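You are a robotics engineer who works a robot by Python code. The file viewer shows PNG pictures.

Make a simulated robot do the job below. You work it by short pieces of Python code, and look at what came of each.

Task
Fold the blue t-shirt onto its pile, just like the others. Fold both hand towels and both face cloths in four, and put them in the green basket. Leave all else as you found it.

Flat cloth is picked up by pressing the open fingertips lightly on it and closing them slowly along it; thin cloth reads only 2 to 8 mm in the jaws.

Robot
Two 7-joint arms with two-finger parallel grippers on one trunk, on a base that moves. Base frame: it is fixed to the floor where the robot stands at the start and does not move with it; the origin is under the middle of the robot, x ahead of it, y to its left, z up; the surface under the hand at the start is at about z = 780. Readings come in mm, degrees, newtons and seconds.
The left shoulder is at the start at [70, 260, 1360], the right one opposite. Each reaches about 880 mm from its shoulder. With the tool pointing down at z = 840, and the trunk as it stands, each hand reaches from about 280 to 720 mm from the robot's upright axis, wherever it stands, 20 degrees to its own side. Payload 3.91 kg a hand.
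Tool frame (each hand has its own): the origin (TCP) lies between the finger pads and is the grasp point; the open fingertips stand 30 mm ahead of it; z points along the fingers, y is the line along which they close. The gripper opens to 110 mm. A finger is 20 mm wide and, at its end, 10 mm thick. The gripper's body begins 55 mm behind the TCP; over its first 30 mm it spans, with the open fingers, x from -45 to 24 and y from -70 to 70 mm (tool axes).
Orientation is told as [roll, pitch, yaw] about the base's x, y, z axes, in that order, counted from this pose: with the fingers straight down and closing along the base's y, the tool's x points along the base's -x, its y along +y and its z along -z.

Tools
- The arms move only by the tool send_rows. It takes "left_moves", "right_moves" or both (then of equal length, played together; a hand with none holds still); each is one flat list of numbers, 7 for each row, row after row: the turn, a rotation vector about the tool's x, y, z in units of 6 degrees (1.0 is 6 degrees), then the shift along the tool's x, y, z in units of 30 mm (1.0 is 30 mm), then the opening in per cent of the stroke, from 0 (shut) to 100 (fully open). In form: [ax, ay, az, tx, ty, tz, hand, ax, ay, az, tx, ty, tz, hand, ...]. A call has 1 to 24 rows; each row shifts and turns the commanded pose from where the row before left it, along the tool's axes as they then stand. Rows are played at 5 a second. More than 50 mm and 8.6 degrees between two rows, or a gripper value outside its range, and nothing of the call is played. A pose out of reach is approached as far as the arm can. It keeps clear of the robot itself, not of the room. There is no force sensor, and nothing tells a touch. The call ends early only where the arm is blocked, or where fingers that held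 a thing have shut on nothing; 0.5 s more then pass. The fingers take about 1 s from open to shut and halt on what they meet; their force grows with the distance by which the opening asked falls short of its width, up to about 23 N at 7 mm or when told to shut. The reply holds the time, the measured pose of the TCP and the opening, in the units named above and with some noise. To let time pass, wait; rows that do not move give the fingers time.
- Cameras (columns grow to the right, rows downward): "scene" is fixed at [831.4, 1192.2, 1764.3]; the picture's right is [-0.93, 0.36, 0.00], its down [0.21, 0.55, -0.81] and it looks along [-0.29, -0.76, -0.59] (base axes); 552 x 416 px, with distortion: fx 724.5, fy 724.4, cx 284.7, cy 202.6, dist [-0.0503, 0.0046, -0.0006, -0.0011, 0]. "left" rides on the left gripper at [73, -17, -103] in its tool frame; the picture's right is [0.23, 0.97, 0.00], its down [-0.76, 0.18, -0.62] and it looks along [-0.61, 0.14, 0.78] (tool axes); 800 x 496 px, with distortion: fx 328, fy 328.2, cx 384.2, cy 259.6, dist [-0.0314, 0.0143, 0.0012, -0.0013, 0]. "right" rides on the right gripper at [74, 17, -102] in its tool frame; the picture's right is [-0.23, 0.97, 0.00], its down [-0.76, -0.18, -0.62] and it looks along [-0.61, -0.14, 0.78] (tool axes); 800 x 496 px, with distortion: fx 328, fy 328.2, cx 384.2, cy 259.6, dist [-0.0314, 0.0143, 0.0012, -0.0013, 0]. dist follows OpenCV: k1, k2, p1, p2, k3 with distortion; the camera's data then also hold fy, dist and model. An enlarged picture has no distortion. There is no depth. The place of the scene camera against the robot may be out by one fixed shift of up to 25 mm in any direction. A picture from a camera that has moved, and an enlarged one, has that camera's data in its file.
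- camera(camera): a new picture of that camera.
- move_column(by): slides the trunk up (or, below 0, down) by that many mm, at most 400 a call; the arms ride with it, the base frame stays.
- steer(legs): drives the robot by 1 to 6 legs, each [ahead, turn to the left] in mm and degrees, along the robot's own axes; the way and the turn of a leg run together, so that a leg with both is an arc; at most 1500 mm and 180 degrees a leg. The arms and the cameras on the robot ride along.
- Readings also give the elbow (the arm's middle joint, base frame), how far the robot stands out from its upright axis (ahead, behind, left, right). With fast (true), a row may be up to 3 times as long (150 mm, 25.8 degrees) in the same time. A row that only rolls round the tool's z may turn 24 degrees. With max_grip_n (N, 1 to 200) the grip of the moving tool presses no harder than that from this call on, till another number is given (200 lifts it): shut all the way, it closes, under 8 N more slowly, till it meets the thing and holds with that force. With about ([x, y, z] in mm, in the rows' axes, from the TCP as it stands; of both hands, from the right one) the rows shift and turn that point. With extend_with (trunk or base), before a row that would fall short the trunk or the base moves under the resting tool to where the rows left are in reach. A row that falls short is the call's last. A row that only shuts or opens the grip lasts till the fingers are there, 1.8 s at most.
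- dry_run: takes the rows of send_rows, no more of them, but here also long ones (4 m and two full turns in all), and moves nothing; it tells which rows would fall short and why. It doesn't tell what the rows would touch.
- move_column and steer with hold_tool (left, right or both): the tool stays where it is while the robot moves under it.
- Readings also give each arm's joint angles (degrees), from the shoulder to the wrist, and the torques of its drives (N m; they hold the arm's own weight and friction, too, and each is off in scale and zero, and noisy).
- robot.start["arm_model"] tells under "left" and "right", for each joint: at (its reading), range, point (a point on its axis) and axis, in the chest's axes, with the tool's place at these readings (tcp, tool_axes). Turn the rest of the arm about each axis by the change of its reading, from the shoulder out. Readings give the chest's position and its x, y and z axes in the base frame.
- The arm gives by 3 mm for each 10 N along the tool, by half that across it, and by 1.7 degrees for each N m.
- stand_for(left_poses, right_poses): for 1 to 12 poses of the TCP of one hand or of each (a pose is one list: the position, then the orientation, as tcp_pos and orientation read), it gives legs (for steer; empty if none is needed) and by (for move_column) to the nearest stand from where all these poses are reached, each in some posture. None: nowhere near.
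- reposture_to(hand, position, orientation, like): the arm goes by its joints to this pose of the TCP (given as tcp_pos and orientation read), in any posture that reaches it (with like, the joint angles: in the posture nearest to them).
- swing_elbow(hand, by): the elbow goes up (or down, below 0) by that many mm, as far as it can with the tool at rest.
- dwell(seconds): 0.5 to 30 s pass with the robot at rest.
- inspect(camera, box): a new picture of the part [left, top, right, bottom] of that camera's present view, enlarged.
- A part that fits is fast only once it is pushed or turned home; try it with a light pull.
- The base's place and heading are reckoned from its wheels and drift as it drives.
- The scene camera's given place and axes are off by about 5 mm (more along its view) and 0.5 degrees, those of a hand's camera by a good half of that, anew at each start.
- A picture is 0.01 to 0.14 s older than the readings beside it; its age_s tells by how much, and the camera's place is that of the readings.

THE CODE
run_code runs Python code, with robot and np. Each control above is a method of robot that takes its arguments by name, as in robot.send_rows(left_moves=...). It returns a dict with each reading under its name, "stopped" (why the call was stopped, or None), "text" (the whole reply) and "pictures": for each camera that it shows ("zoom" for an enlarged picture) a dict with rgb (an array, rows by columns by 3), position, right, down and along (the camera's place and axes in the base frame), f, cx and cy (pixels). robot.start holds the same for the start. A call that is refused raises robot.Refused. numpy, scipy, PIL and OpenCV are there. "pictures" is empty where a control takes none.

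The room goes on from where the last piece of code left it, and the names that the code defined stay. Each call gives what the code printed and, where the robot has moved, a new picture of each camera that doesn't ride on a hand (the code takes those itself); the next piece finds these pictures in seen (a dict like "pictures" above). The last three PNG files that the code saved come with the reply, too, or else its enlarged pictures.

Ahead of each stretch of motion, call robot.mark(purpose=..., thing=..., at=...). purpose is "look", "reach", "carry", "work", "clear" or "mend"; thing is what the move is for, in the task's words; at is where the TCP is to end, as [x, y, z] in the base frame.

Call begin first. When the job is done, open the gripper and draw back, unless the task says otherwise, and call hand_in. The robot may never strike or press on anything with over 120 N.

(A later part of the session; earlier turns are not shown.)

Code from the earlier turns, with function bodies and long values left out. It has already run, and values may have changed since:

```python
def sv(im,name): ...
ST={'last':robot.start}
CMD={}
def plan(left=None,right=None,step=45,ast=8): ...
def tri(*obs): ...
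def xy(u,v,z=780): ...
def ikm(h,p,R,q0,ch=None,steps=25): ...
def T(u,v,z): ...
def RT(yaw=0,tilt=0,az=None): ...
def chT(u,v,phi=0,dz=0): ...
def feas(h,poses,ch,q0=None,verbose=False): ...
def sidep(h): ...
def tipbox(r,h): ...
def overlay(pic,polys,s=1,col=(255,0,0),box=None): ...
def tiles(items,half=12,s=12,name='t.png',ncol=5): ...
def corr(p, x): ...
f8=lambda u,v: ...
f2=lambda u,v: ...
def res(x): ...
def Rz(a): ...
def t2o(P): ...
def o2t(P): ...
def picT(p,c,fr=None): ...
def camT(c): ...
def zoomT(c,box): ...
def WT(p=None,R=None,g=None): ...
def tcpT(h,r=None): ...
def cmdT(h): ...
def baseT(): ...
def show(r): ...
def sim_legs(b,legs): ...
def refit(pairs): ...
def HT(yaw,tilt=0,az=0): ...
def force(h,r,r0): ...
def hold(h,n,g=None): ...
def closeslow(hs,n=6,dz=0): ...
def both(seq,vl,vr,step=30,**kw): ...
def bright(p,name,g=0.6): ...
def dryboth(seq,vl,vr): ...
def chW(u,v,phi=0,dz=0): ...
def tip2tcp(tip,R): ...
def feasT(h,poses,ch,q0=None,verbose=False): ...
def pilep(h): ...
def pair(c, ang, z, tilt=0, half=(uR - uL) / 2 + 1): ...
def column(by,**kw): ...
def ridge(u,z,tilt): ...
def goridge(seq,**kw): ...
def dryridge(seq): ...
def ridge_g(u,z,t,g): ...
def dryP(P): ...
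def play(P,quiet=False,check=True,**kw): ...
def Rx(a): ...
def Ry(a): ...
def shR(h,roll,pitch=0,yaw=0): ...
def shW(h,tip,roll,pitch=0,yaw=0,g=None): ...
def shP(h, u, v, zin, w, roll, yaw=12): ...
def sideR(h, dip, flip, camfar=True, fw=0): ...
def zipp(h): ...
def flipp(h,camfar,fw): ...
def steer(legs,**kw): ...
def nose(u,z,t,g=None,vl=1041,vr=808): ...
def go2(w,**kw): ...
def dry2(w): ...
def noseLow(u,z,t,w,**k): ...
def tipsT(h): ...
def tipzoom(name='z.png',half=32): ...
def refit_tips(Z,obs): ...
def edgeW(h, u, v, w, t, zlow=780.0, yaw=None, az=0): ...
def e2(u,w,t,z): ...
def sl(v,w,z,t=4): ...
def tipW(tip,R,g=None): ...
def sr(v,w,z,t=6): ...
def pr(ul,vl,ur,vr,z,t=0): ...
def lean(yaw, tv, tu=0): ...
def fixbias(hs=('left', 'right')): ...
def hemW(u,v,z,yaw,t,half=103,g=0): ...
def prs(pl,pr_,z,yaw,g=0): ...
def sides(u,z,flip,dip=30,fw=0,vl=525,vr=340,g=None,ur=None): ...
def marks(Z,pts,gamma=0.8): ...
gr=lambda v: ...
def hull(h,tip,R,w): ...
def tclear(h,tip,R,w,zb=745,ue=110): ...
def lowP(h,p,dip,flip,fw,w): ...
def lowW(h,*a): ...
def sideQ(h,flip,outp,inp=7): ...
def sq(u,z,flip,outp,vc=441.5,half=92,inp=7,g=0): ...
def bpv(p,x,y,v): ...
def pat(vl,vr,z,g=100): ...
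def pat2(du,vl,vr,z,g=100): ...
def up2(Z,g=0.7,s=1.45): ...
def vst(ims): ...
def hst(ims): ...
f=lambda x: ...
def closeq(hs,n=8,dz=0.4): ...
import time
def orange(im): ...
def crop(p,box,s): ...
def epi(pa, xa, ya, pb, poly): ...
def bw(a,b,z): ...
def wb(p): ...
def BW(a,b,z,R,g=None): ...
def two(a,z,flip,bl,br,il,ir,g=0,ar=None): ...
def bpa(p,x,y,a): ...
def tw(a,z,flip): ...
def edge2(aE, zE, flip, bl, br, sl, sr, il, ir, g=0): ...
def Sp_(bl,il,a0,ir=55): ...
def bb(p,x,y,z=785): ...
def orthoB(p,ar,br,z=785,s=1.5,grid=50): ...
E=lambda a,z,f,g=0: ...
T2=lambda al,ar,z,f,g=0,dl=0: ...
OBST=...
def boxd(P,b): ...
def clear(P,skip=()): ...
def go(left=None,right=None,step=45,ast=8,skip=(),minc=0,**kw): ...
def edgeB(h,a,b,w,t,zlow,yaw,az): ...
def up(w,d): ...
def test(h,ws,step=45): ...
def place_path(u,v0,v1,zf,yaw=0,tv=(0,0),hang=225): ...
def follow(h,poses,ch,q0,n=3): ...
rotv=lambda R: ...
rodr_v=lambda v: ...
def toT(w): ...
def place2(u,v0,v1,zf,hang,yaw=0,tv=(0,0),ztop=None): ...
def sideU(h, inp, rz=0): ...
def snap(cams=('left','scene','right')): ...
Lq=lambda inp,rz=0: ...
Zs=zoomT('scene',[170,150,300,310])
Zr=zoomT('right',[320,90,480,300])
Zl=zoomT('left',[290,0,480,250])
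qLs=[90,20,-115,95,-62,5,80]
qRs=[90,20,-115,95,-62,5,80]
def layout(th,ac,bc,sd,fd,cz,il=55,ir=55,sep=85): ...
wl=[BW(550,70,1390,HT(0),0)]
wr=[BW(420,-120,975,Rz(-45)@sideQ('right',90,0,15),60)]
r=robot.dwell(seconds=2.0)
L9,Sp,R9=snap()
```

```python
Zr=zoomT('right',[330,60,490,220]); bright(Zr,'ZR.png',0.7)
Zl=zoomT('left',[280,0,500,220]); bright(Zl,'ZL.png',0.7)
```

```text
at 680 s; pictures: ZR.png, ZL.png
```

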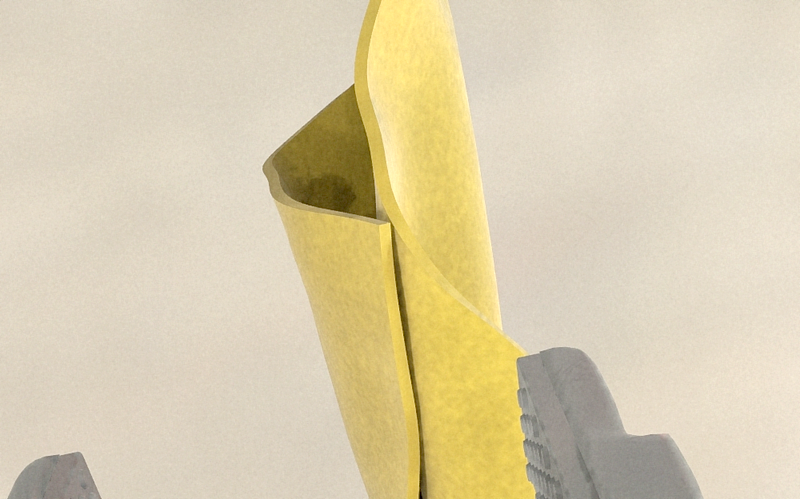

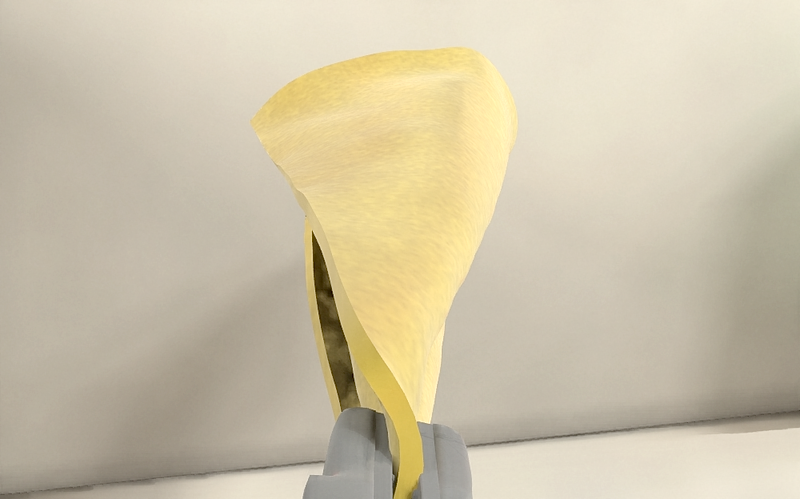

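```python
wl=[BW(500,90,1395,HT(-58),0)];wr=[BW(490,-120,940,sideQ('right',90,0,5),65)]
r=go(wl,wr,step=20,ast=6)
r=robot.dwell(seconds=2.0); ST['last']=r
L9,Sp,R9=snap()
sv(hst([crop(R9,(280,0,520,250),2.4),crop(Sp,(170,170,300,320),4)]),'z.png')
```

```text
left [ 523.5  339.7 1425.9] [  0.1   0.  -77.7] open 3.4 q [ 152    0 -132   80  -65   67  104] tq [14.9  6.2  0.4 -7.8  0.  -0.2  0.2]
  right [432.7 116.6 943.8] [  4.4 -85.1  65.7] open 71.7 q [  57   42 -108   80   14   49   57] tq [17.7  4.7  7.1  2.   1.8  0.7 -0.1]
  t 682.4 base [ 24.  423.9 -19.9] chest z 1331.5 stopped: None
at 689 s; pictures: scene, z.png
```

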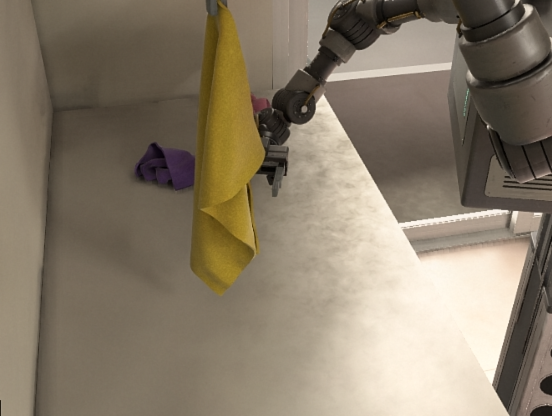

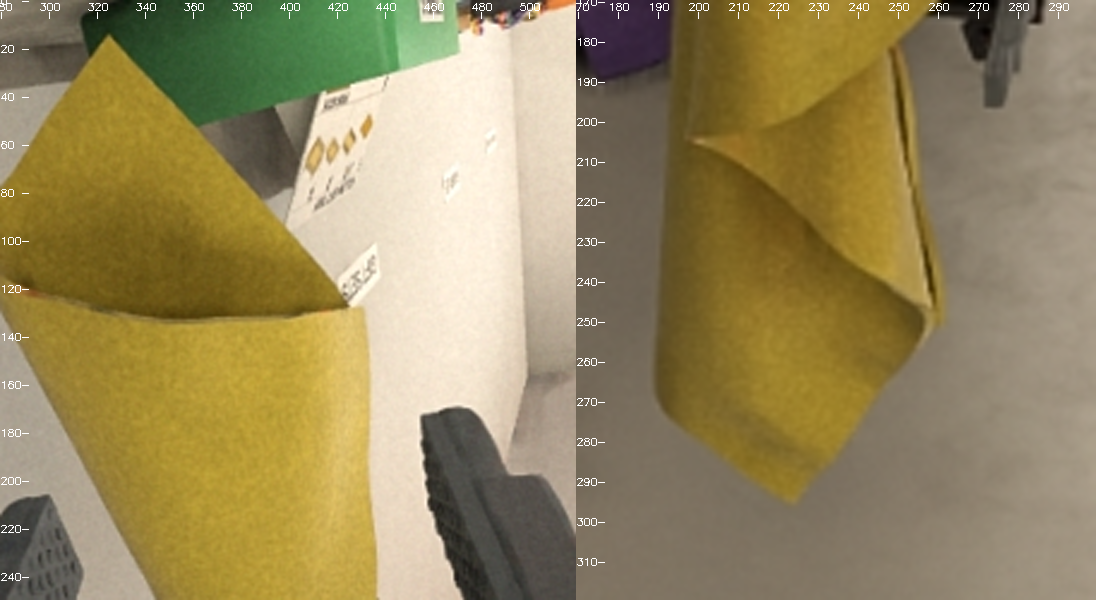

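```python
sv(hst([crop(L9,(290,0,490,200),3),crop(Sp,(180,80,290,220),4.3)]),'z.png')
```

```text
at 689 s; pictures: z.png
```

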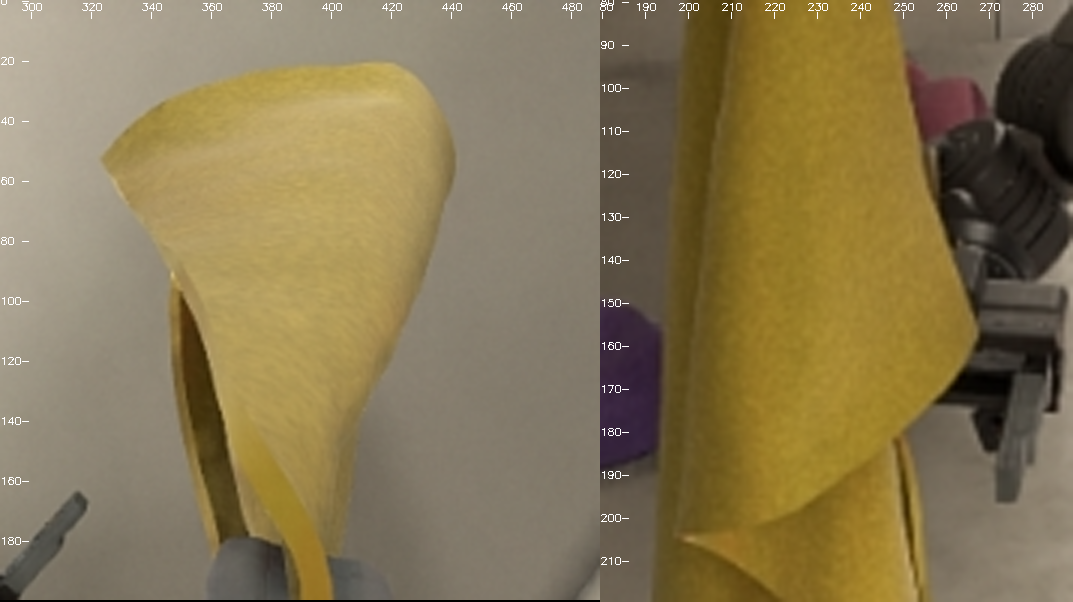

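```python
c,e=tri((Sp,267.5,157),(L9,323,53));print(wb(c),e)
poly=[(323,53),(340,36),(370,24),(420,20)]
for p in ((260,170),(248,180),(225,196)): print(wb(epi(Sp,*p,L9,poly)[0]).round(),epi(Sp,*p,L9,poly)[1:])
print('short',wb(epi(Sp,258,130,L9,[(323,53),(345,88),(362,120)])[0]).round())
print(test('left',[BW(450,70,1395,HT(-180)),BW(420,60,1395,HT(-310))]))
for rz in (15,25,35,45):
    R=Rz(rz)@sideQ('right',90,0,-15);print(rz,test('right',[BW(520,-160,1100,Rz(10)@sideQ('right',90,0,-5)),BW(530,-70,1130,R),BW(480,-10,1150,R)]))
```

```text
[ 431.6   68.  1144.8] [0.5, 0.5]
[ 439.   98. 1139.] (0.1, array([349.,  32.]))
[ 454.  124. 1136.] (0.1, array([378.,  23.]))
[ 484.  156. 1125.] (1.9, array([420.,  20.]))
short [ 445.   76. 1199.]
ok
15 ok
25 ok
35 ok
45 ok
at 693 s; pictures: scene
```

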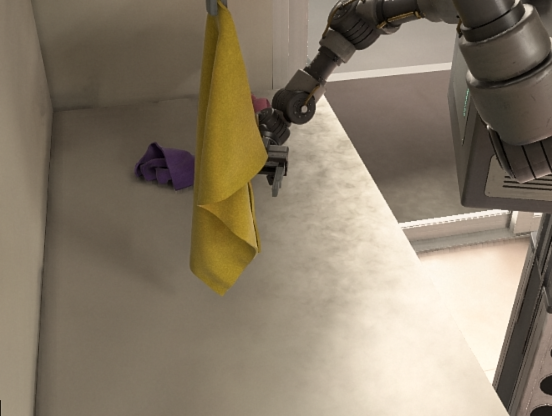

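```python
Rq=lambda inp,rz=0: Rz(rz)@sideQ('right',90,0,inp)@Rz(-179)
Rg=Rq(-22,-20);ax=Rg[:,2];n=np.array([-0.94,0.34,0]);tip=np.array([445,99,1166.]);print(ax)
ws=[BW(450,-110,1030,Rz(-10)@sideQ('right',90,0,-5)@Rz(-90),50),BW(*(tip+4*n-90*ax),Rg,40)]
print(test('right',ws+[BW(*(tip+4*n),Rg,38)]))
ws2=[BW(450,-110,1030,Rz(-10)@sideQ('right',90,0,-5)@Rz(90),50),BW(*(tip+4*n-90*ax),Rg,40)]
print(test('right',ws2+[BW(*(tip+4*n),Rg,38)]))
```

```text
[0.3 0.9 0.4]
ok
right hand would fall short: row 19, 20, 21, 22, 23, 24 (row 19: joint 5, 7 at its end (1 is at the shoulder); short by 15.0 mm an
at 693 s; pictures: scene
```

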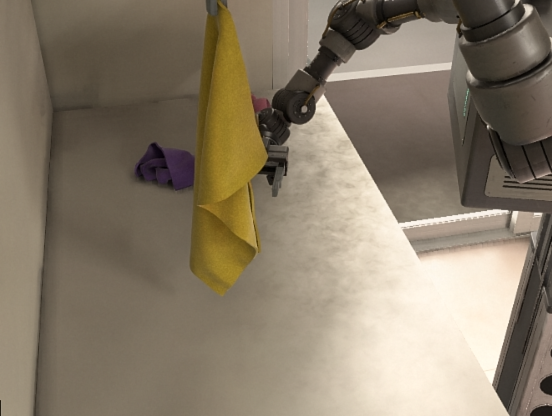

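```python
robot.mark(purpose='reach',thing='yellow hand towel: free corner',at=t2o(bw(436,74,1155)).tolist())
r=go(right=ws+[BW(*(tip+4*n),Rg,38)],step=[35,35,18],ast=8.4)
R9,Sp=camT('right'),camT('scene')
sv(hst([crop(R9,(260,80,500,310),2.5),crop(Sp,(220,100,320,215),5)]),'z.png')
```

```text
left [ 523.3  339.2 1426. ] [  0.1   0.1 -78.1] open 3.4 q [ 152    0 -132   80  -65   67  103] tq [15.1  6.6  0.7 -7.8 -0.1 -0.2  0.2]
  right [ 455.5  346.7 1156.9] [-177.1   68.1   53.2] open 40.8 q [  62   21 -116  113   53   -1 -131] tq [17.3 -0.8  7.6  3.7  1.8  0.8 -0.1]
  t 700.5 base [ 24.  423.9 -19.9] chest z 1331.6 stopped: None
at 702 s; pictures: scene, z.png
```

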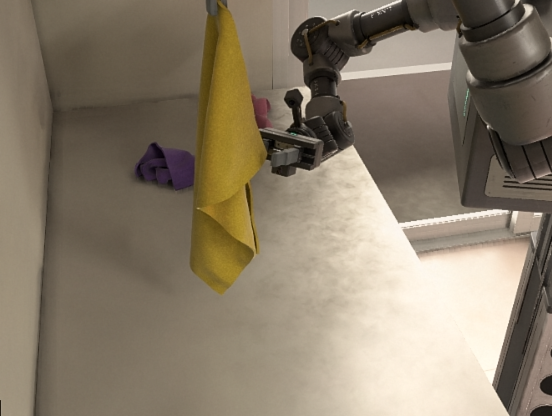

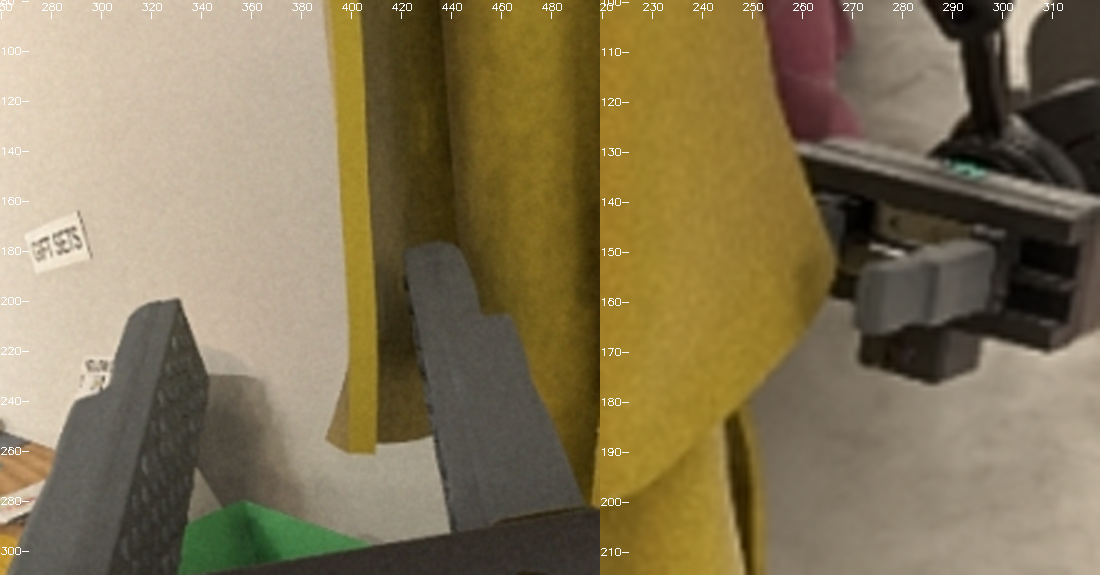

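```python
r=go(right=[BW(*(tip-2*n+3*ax),Rg,14),BW(*(tip-4*n+4*ax),Rg,0)],step=[3,1.2],quiet=True)
r=play({'right':hold('right',1,0)},quiet=True); print(r['right_opening'])
robot.mark(purpose='work',thing='yellow hand towel: unroll it',at=t2o(bw(480,-90,1360)).tolist())
w=[(BW(510,150,1370,HT(-20),0),BW(465,10,1250,Rq(10,-10),0)),(BW(520,165,1345,lean(12,-15,-5),0),BW(490,-75,1345,Rq(45,0),0))]
P=plan([a for a,b in w],[b for a,b in w],30,8);print(dryP(P))
r=go2(w,step=[24,22])
L9,Sp,R9=camT('left'),camT('scene'),camT('right'); bright(L9,'L.png',0.7); bright(R9,'R.png',0.7)
```

```text
3.4
(True, 'every row is in reach')
  left [ 573.6  409.3 1374.5] [-14.1   8.   -8. ] open 3.7 q [ 138   22 -118   85  -73   56  167] tq [16.8  0.2  2.4 -5.6 -0.3 -0.5  0.2]
  right [ 453.2  168.5 1367.6] [  -1.3   45.  -111.6] open 3.4 q [ 138   35 -123  108  -19   41  -76] tq [17.6 -2.7  6.3 -5.8  1.1  0.2 -0.1]
  t 709.2 base [ 24.  423.9 -19.9] chest z 1331.1 stopped: None
  err right [1.7 1.8 1.4]
at 711 s; pictures: scene, L.png, R.png
```

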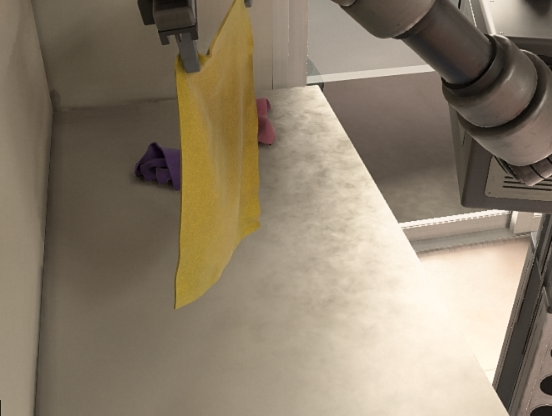

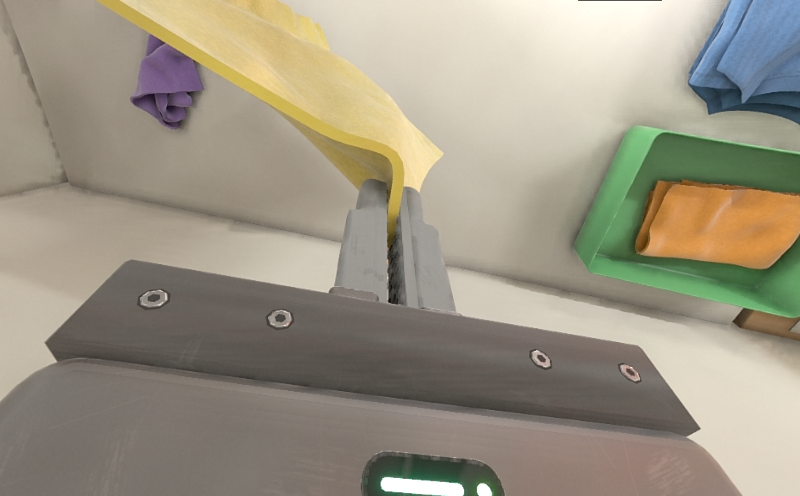

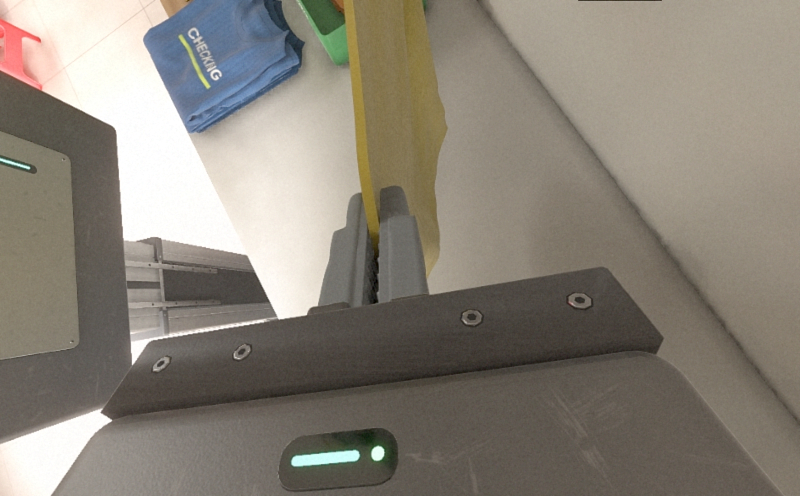

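```python
robot.mark(purpose='work',thing='yellow hand towel: first fold',at=t2o(bw(590,120,830)).tolist())
YS=lambda a,z,yl,ir=55,tu=0,g=0: (BW(a,120,z,lean(yl,-12,tu),g),BW(a,-120,z,Ry(-tu)@Rq(ir,0),g))
r=go2([YS(612,1340,0,tu=8)],step=20,quiet=True)
r=column(-65)
S=[YS(612,1254,0,tu=8),YS(585,1236,-2,tu=6),YS(510,1170,-15),YS(345,1000,-38),YS(385,1005,-32),YS(480,965,-15),YS(555,880,-4),YS(585,808,4)]
P=plan([a for a,b in S],[b for a,b in S],40,8);print(dryP(P))
```

```text
err right [1.5 0.8 1.9]
(True, 'every row is in reach')
at 716 s; pictures: scene
```

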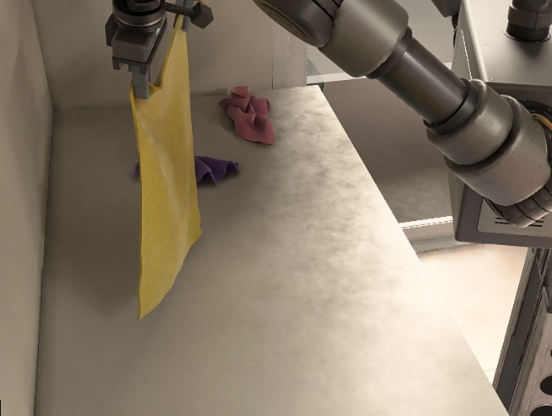

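```python
r=go2(S[:4],step=[9,12,20,26])
Sp=camT('scene');L9=camT('left');R9=camT('right')
sv(hst([orthoB(p,(280,700),(-220,220),785,1.1) for p in (Sp,L9,R9)]),'o.png')
```

```text
left [ 392.8  424.8 1029.6] [ -9.7  -8.  -56.6] open 3.7 q [ 112   24 -115  142  -53   -5  166] tq [15.3  2.   0.   0.3 -3.2  0.9  0. ]
  right [ 304.   178.6 1024.3] [  -0.3   35.4 -110.5] open 3.4 q [ 108   43 -125  142  -30   -9  -92] tq [16.6 -0.4  3.6 -0.9 -1.3 -0.   0.1]
  t 721.4 base [ 24.  423.9 -19.9] chest z 1267.0 stopped: None
  err right [ 2.6  0.9 -0.3]
at 723 s; pictures: scene, o.png
```

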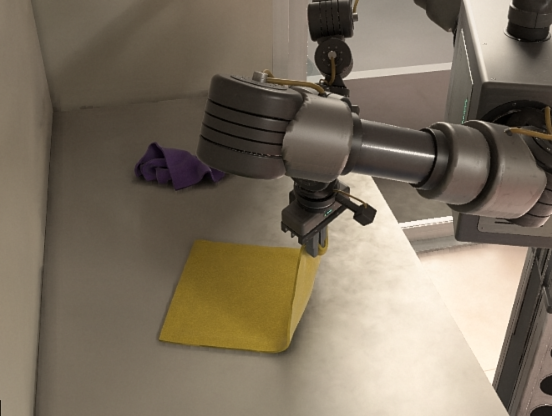

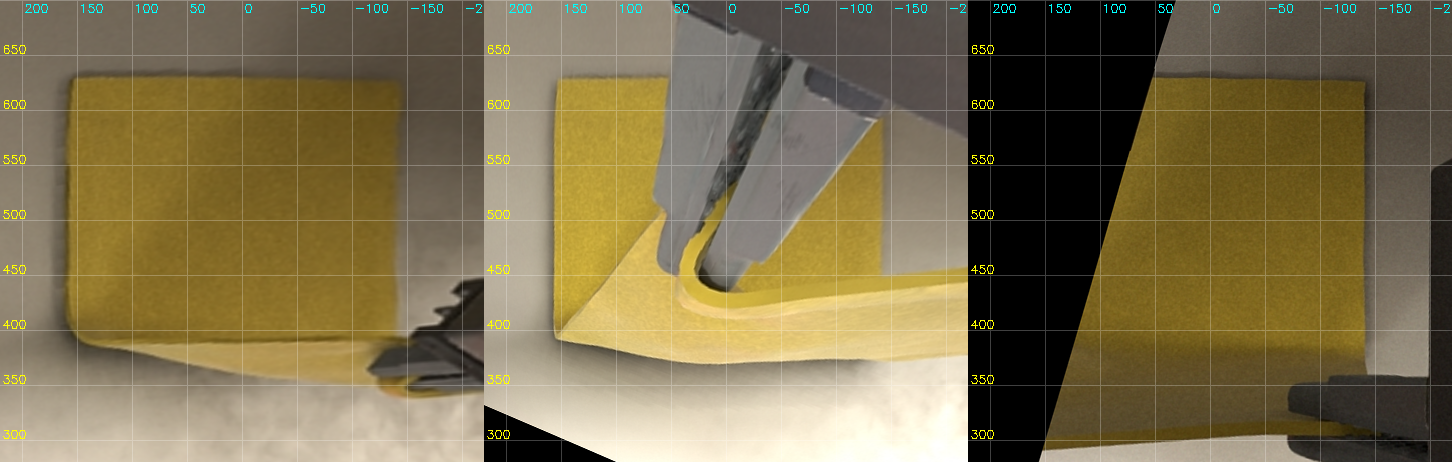

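```python
YS=lambda a,z,yl,bl=122,br=-108,ir=55,tu=0,g=0: (BW(a,bl,z,lean(yl,-12,tu),g),BW(a,br,z,Ry(-tu)@Rq(ir,0),g))
S=[YS(385,1005,-32),YS(485,968,-14,124),YS(563,885,-3,126,-110),YS(596,825,6,127,-111),YS(598,804,8,127,-111)]
r=go2(S,step=[20,26,24,16,8])
Sp=camT('scene');L9=camT('left');R9=camT('right'); bright(L9,'L.png',0.75); bright(R9,'R.png',0.75)
```

```text
left [634.5 349.8 833.7] [-11.7   1.4 -12.1] open 3.4 q [  83   15 -116   67  -51   11  154] tq [22.4  4.   2.3 -2.9 -0.8 -0.6  0.2]
  right [545.3  99.9 829.9] [  -0.4   35.3 -110.6] open 3.4 q [  81   21 -125   68  -21   26 -120] tq [24.1  2.8  5.  -2.9  0.4 -0.1 -0.1]
  t 727.4 base [ 24.  423.9 -19.9] chest z 1266.3 stopped: None
  err left [3.5 3.9 0.4]
  err right [ 2.9 -0.1  1.3]
at 727 s; pictures: scene, L.png, R.png
```

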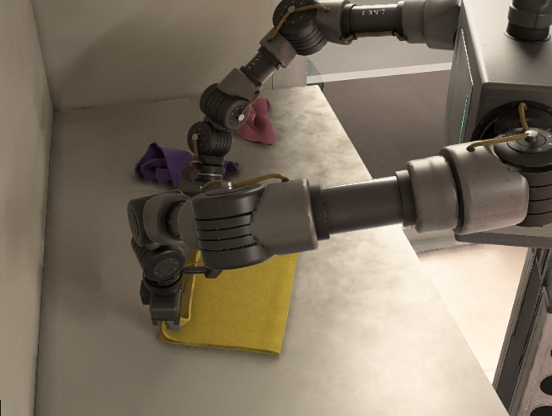

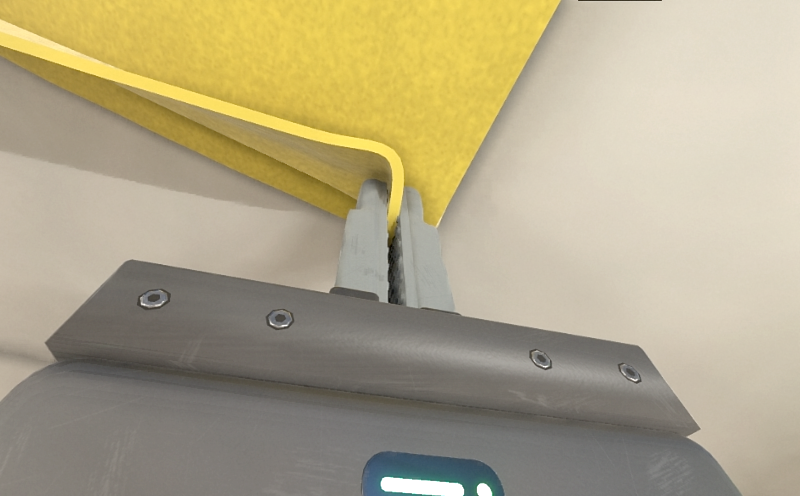

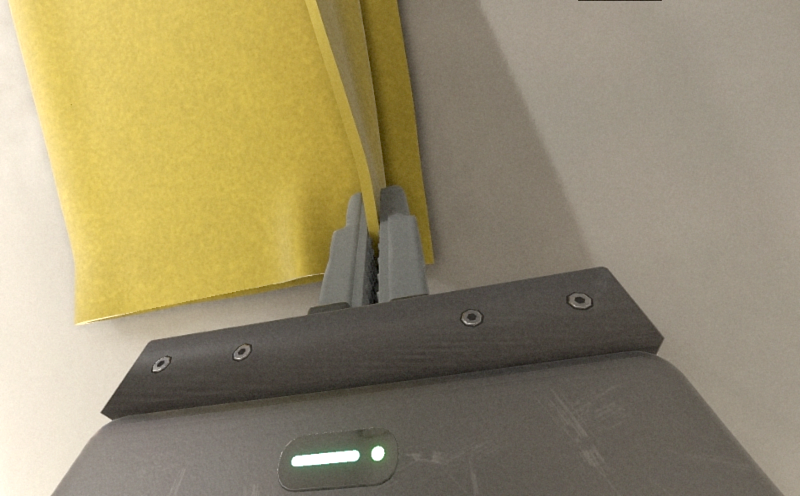

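```python
robot.mark(purpose='clear',thing='yellow hand towel',at=t2o(bw(540,90,900)).tolist())
r=go2([YS(587,803,8,126,-111),YS(590,806,8,126,-111,g=22),YS(600,822,6,128,-116,g=32),YS(598,865,0,132,-135,g=32,ir=62)],step=[6,2,9,22],quiet=True)
r=go2([(BW(570,100,880,HT(-45),10),BW(480,-110,880,HT(225),10))],step=30)
Sp=camT('scene');L9=camT('left');R9=camT('right'); bright(L9,'L.png',0.75); bright(R9,'R.png',0.75)
sv(hst([orthoB(p,(330,700),(-200,220),790,1.1) for p in (Sp,L9,R9)]),'o.png')
```

```text
err left [ 4.5  4.7 -0.3]
  left [597.1 329.4 909.8] [  0.8   0.3 -65.1] open 11.6 q [  97    6 -126   79  -57   13  120] tq [22.   0.7  2.8 -3.3 -0.2 -0.2  0.2]
  right [439.6 155.5 909.3] [   0.2    0.2 -154.9] open 10.9 q [  96   12 -120  102  -60    0  -46] tq [21.5 -0.2  7.2 -0.9  0.3  0.1  0. ]
  t 732.1 base [ 24.  423.9 -19.9] chest z 1265.1 stopped: None
  err left [ 4.   5.2 -0.2]
at 732 s; pictures: scene, L.png, R.png, o.png
```

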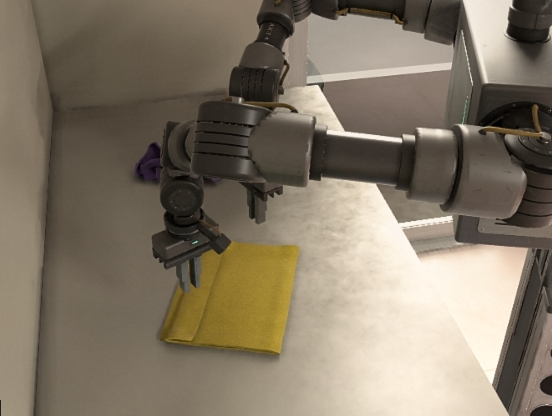

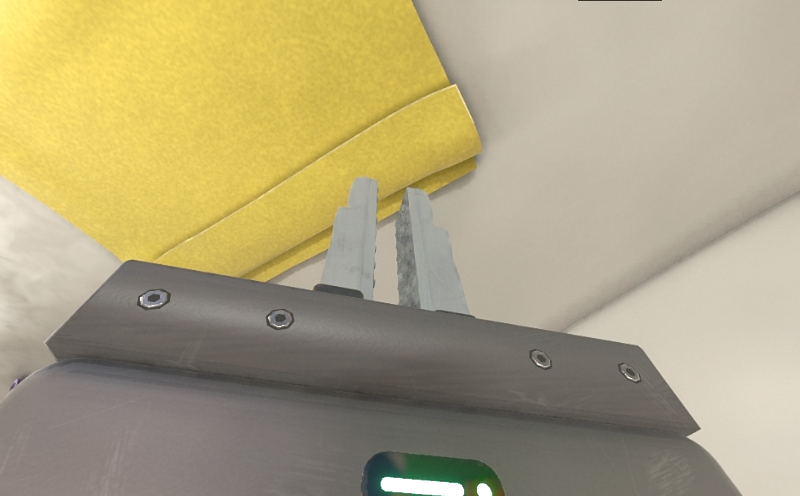

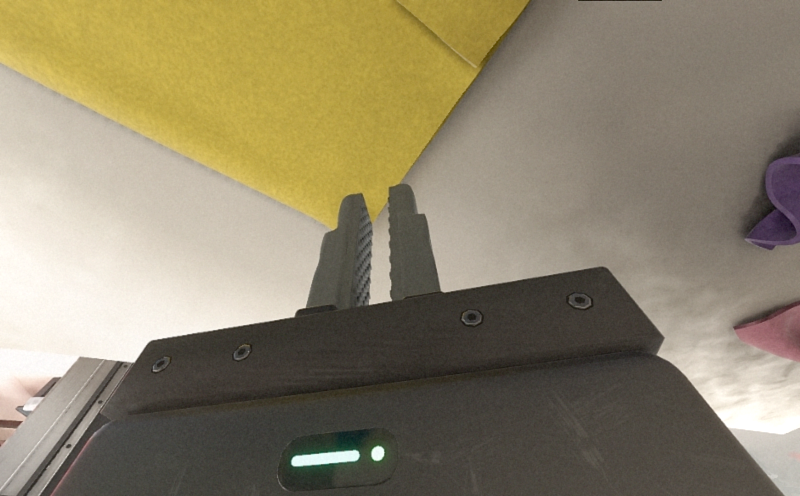

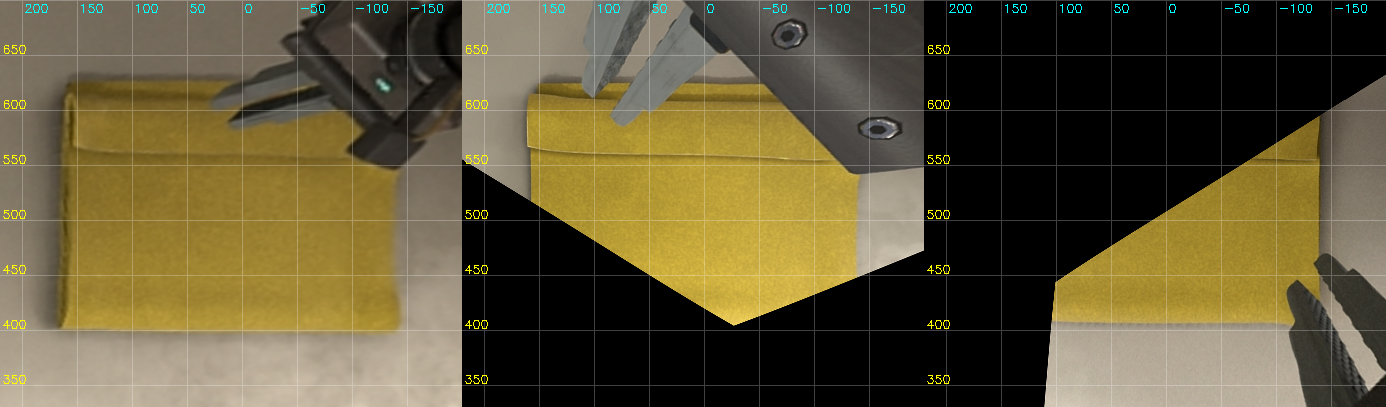

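```python
import inspect
print(OBST)
L,S,R=snap()
sv(hst([orthoB(L,(330,680),(-200,220),790,1.8),orthoB(R,(330,680),(-200,220),790,1.8)]),'a.png')
sv(S['rgb'],'s.png')
sv(hst([L['rgb'],R['rgb']]),'b.png')
```

```text
{'basket': ((530, 800), (722, 1105), (780, 880)), 'pile': ((120, 500), (765, 1095), (780, 868)), 'wall': ((872, 2000), (-700, 2000), (0, 3000)), 'side wall': ((100, 900), (-2000, -578), (0, 3000))}
at 732 s; pictures: a.png, s.png, b.png
```

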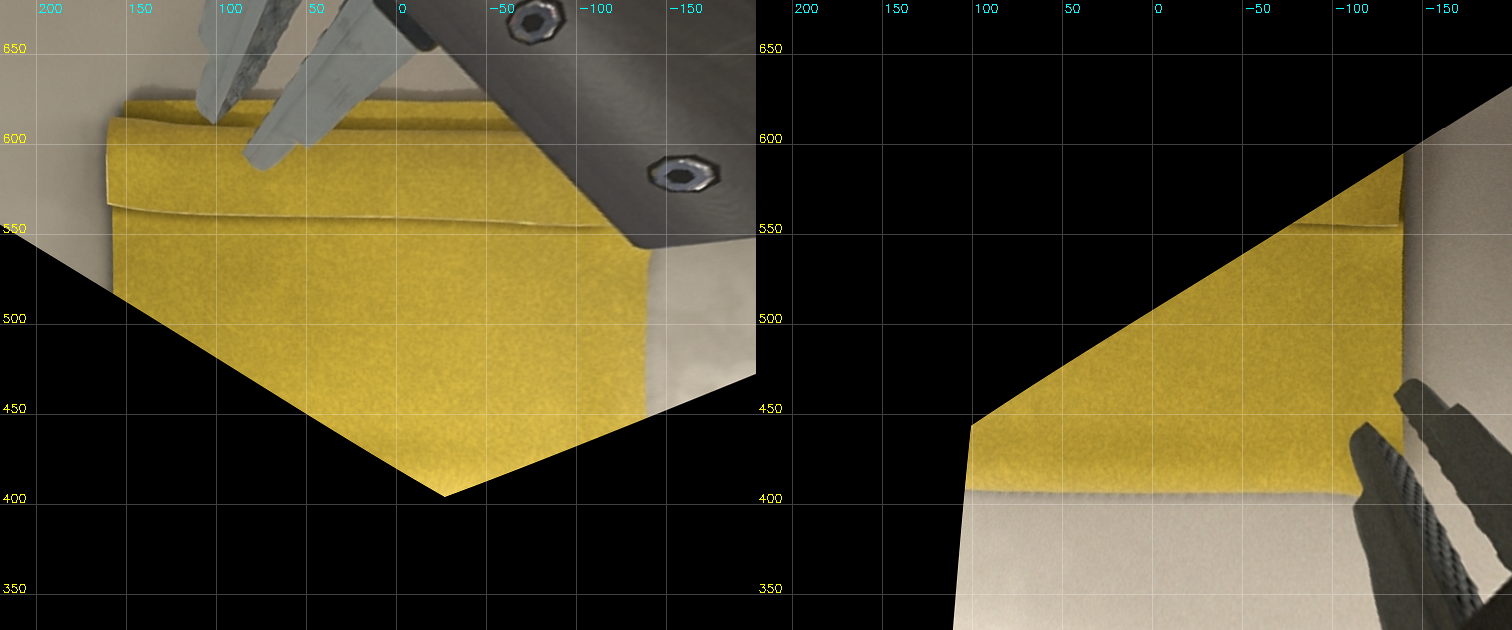

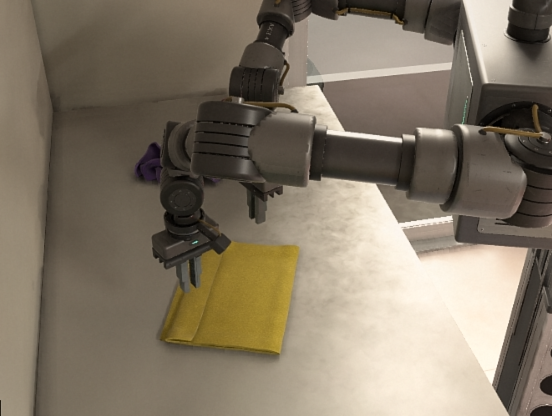

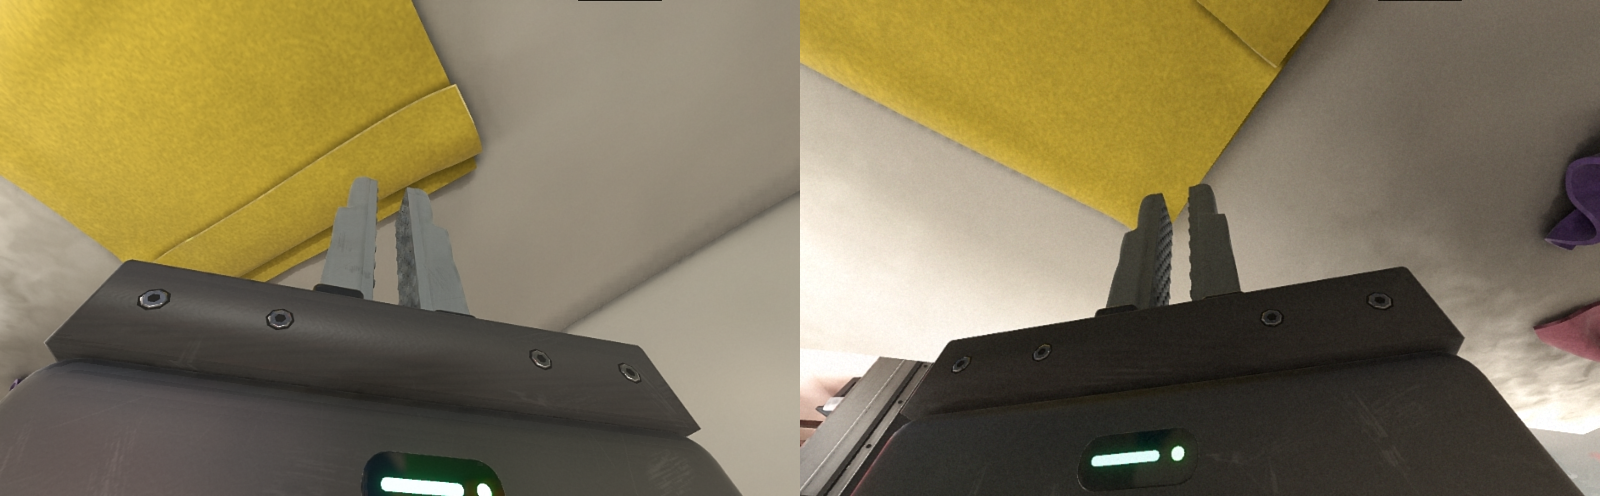

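```python
Z=zoomT('scene',[145,285,305,375]);sv(up2(Z,0.8,2),'z.png');print(Z['rgb'].shape)
Z2=zoomT('left',[360,50,540,210]);sv(up2(Z2,0.8,1.3),'z2.png');print(Z2['rgb'].shape)
print(ST['last']['t'],CMD['left'][0]-np.array(ST['last']['left_tcp_pos']),CMD['right'][0]-np.array(ST['last']['right_tcp_pos']))
```

```text
(417, 552, 3)
(499, 800, 3)
732.1 [-4.  -5.2  0.2] [-1.6  1.7  0.7]
at 732 s; pictures: z.png, z2.png
```

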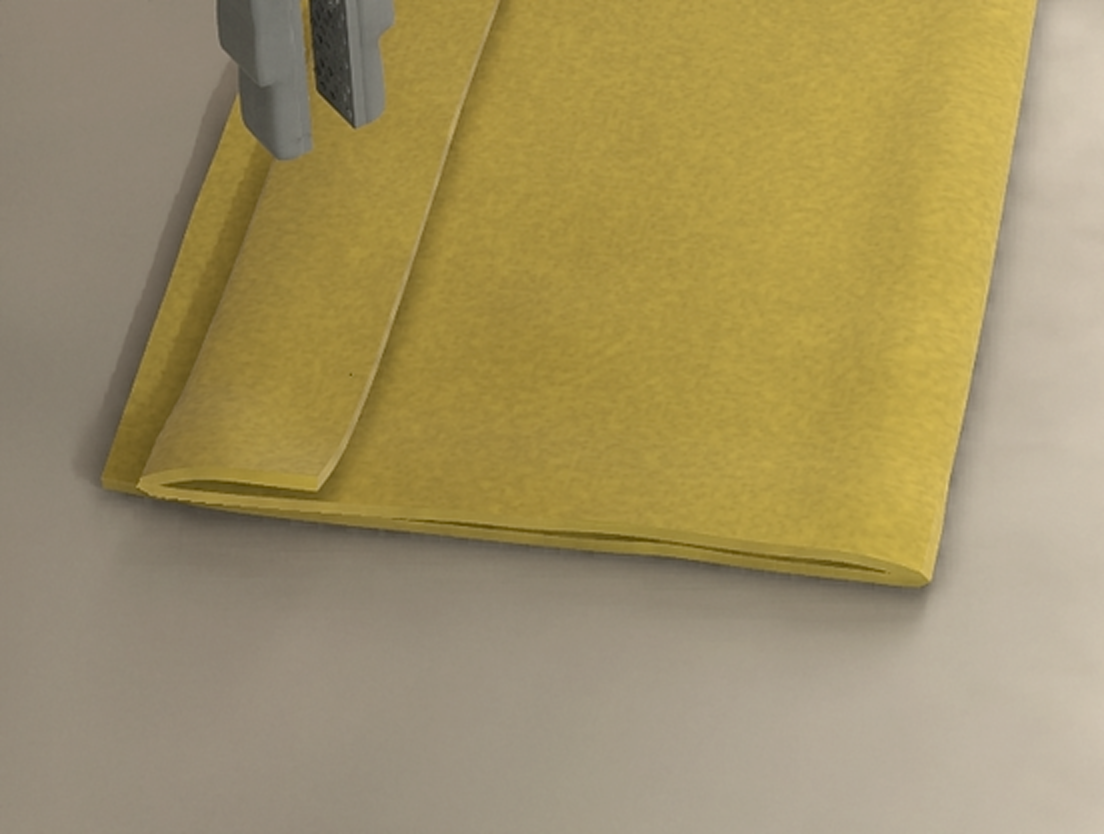

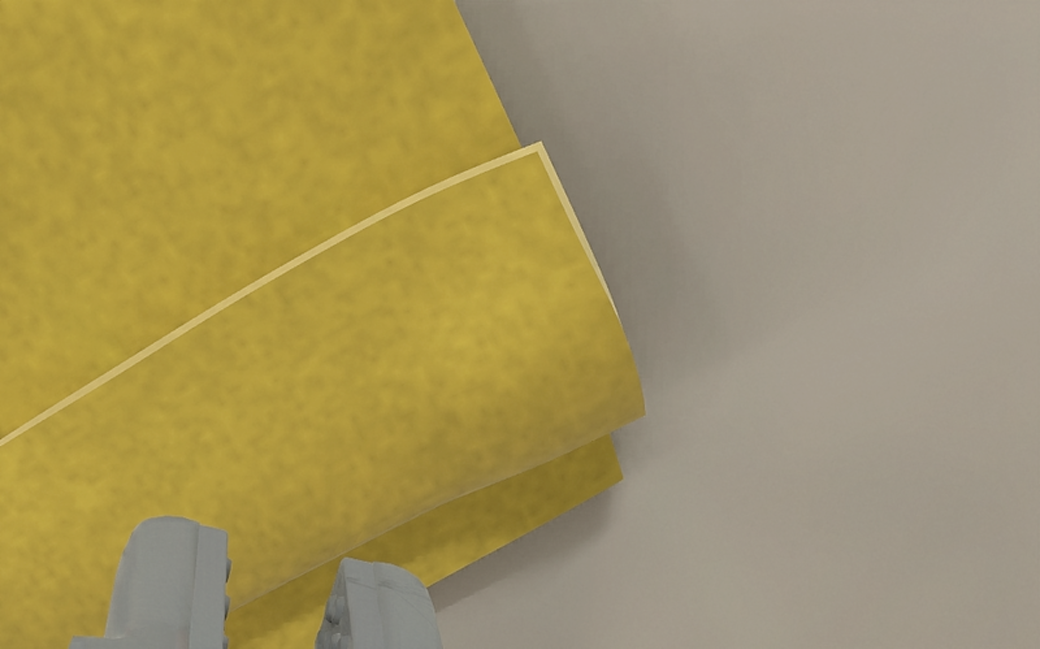

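```python
for nm,a,b in (('flap',(320,476),(541,145)),('crease',(139,485),(646,414)),('bottom',(104,478),(622,479))):
    X,e=tri((Z,a[0]/2,a[1]/2),(Z2,b[0]/1.3,b[1]/1.3));print(nm,wb(X).round(1),e)
print('fold',bb(Z,932/2,580/2,786),bb(Z,932/2,580/2,790))
print(bb(Z,104/2,478/2,785),bb(Z,139/2,485/2,792),bb(Z,320/2,476/2,797))
```

```text
flap [564.  159.5 801.7] [0.4, 0.4]
crease [614.1 158.8 791.4] [0.5, 0.5]
bottom [626.4 151.2 784.6] [0.5, 0.5]
fold [400. 162. 786.] [400. 166. 790.]
[626. 152. 785.] [613. 160. 792.] [565. 155. 797.]
at 732 s; pictures: none, as the robot has not moved
```

```python
fixbias()
def FL(w,dz=0,al=613,ar=610,bl=112,br=-90,zn=790.3,t=3.2):
    zl=zn-10*np.sin(np.radians(t))-w*np.sin(np.radians(t))+dz
    return edgeB('left',al,bl,w,t,zl,-90,180),edgeB('right',ar,br,w,t,zl,270,180)
def VH(a,z,t=0,g=0,bl=112,br=-90,yr=270,da=0): return BW(a,bl,z,HT(-90,t,180),g),BW(a+da,br,z,HT(yr,t,180),g)
seq=[FL(62,35),FL(62),FL(8),VH(560,860,3),VH(470,935,6),VH(365,972,10),VH(450,940,6),VH(530,880,6),VH(574,800,10)]
print(dryP(plan([a for a,b in seq],[b for a,b in seq])))
robot.mark(purpose='mend',thing='yellow hand towel',at=FL(62)[0][0].tolist())
r=go2([FL(62,32)])
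L,S,R=snap()
sv(hst([orthoB(L,(500,680),(-160,200),792,2.1),orthoB(R,(500,680),(-160,200),792,2.1)]),'a.png')
sv(hst([L['rgb'],R['rgb']]),'b.png')
```

```text
(True, 'every row is in reach')
  left [610.8 329.5 850.1] [  -3.    -0.1 -109.9] open 61.9 q [  88    3 -127   65  -56   16   66] tq [22.5 -0.1  2.6 -3.  -0.1 -0.2  0.2]
  right [538.7 141.6 850.6] [  -3.6    0.  -109.5] open 62.6 q [  88    0 -128   63  -56   18 -112] tq [25.1 -0.   5.5 -2.4  0.2  0.1  0.1]
  t 733.8 base [ 24.  423.9 -19.9] chest z 1266.1 stopped: None
at 734 s; pictures: scene, a.png, b.png
```

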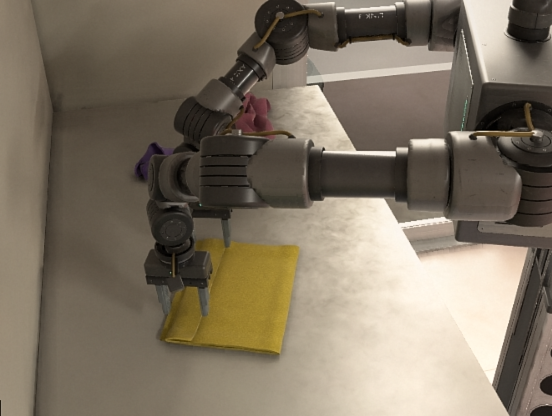

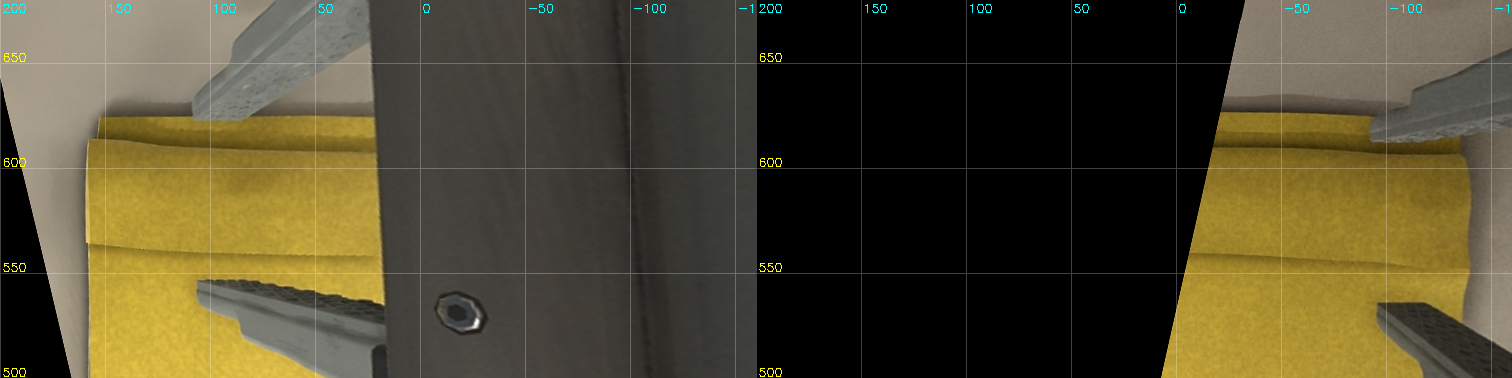

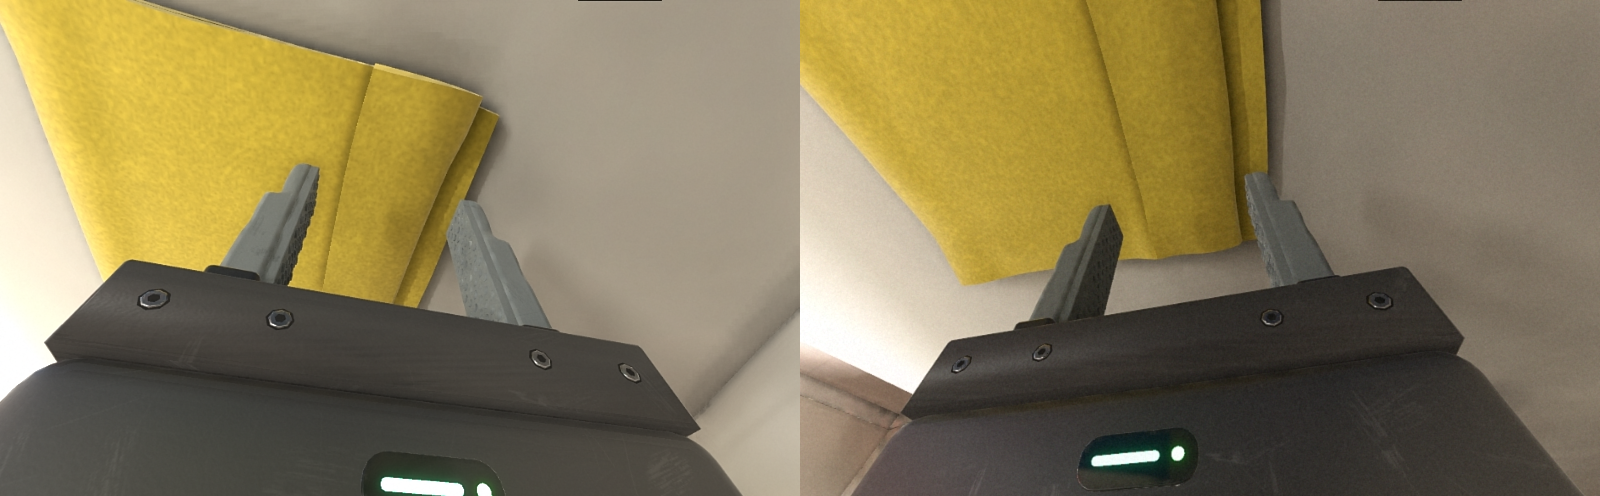

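```python
r0=ST['last']
r=go2([FL(62,0,614,611)],step=20)
for h in ('left','right'): print(h,force(h,r,r0).round(1))
time.sleep(2.5)
Z=zoomT('scene',[140,270,250,355]);ZL=zoomT('left',[260,90,540,290]);ZR=zoomT('right',[260,120,540,320])
sv(up2(Z,0.8,1.8),'z.png');sv(hst([up2(ZL,.8,1),up2(ZR,.8,1)]),'b.png')
```

```text
left [611.6 329.6 818.5] [  -3.1   -0.1 -109.9] open 61.9 q [  84    2 -125   59  -57   14   62] tq [21.3 -0.1  2.2 -3.2 -0.1 -0.3  0.2]
  right [539.7 141.  818.3] [  -3.6    0.  -109.6] open 62.6 q [  83   -2 -126   56  -57   16 -116] tq [24.8 -0.9  4.9 -1.5  0.2  0.1  0.1]
  t 734.7 base [ 24.  423.9 -19.9] chest z 1266.6 stopped: None
left [ 0.8 -0.6 -3.1]
right [-1.3  1.   0.4]
at 735 s; pictures: scene, z.png, b.png
```

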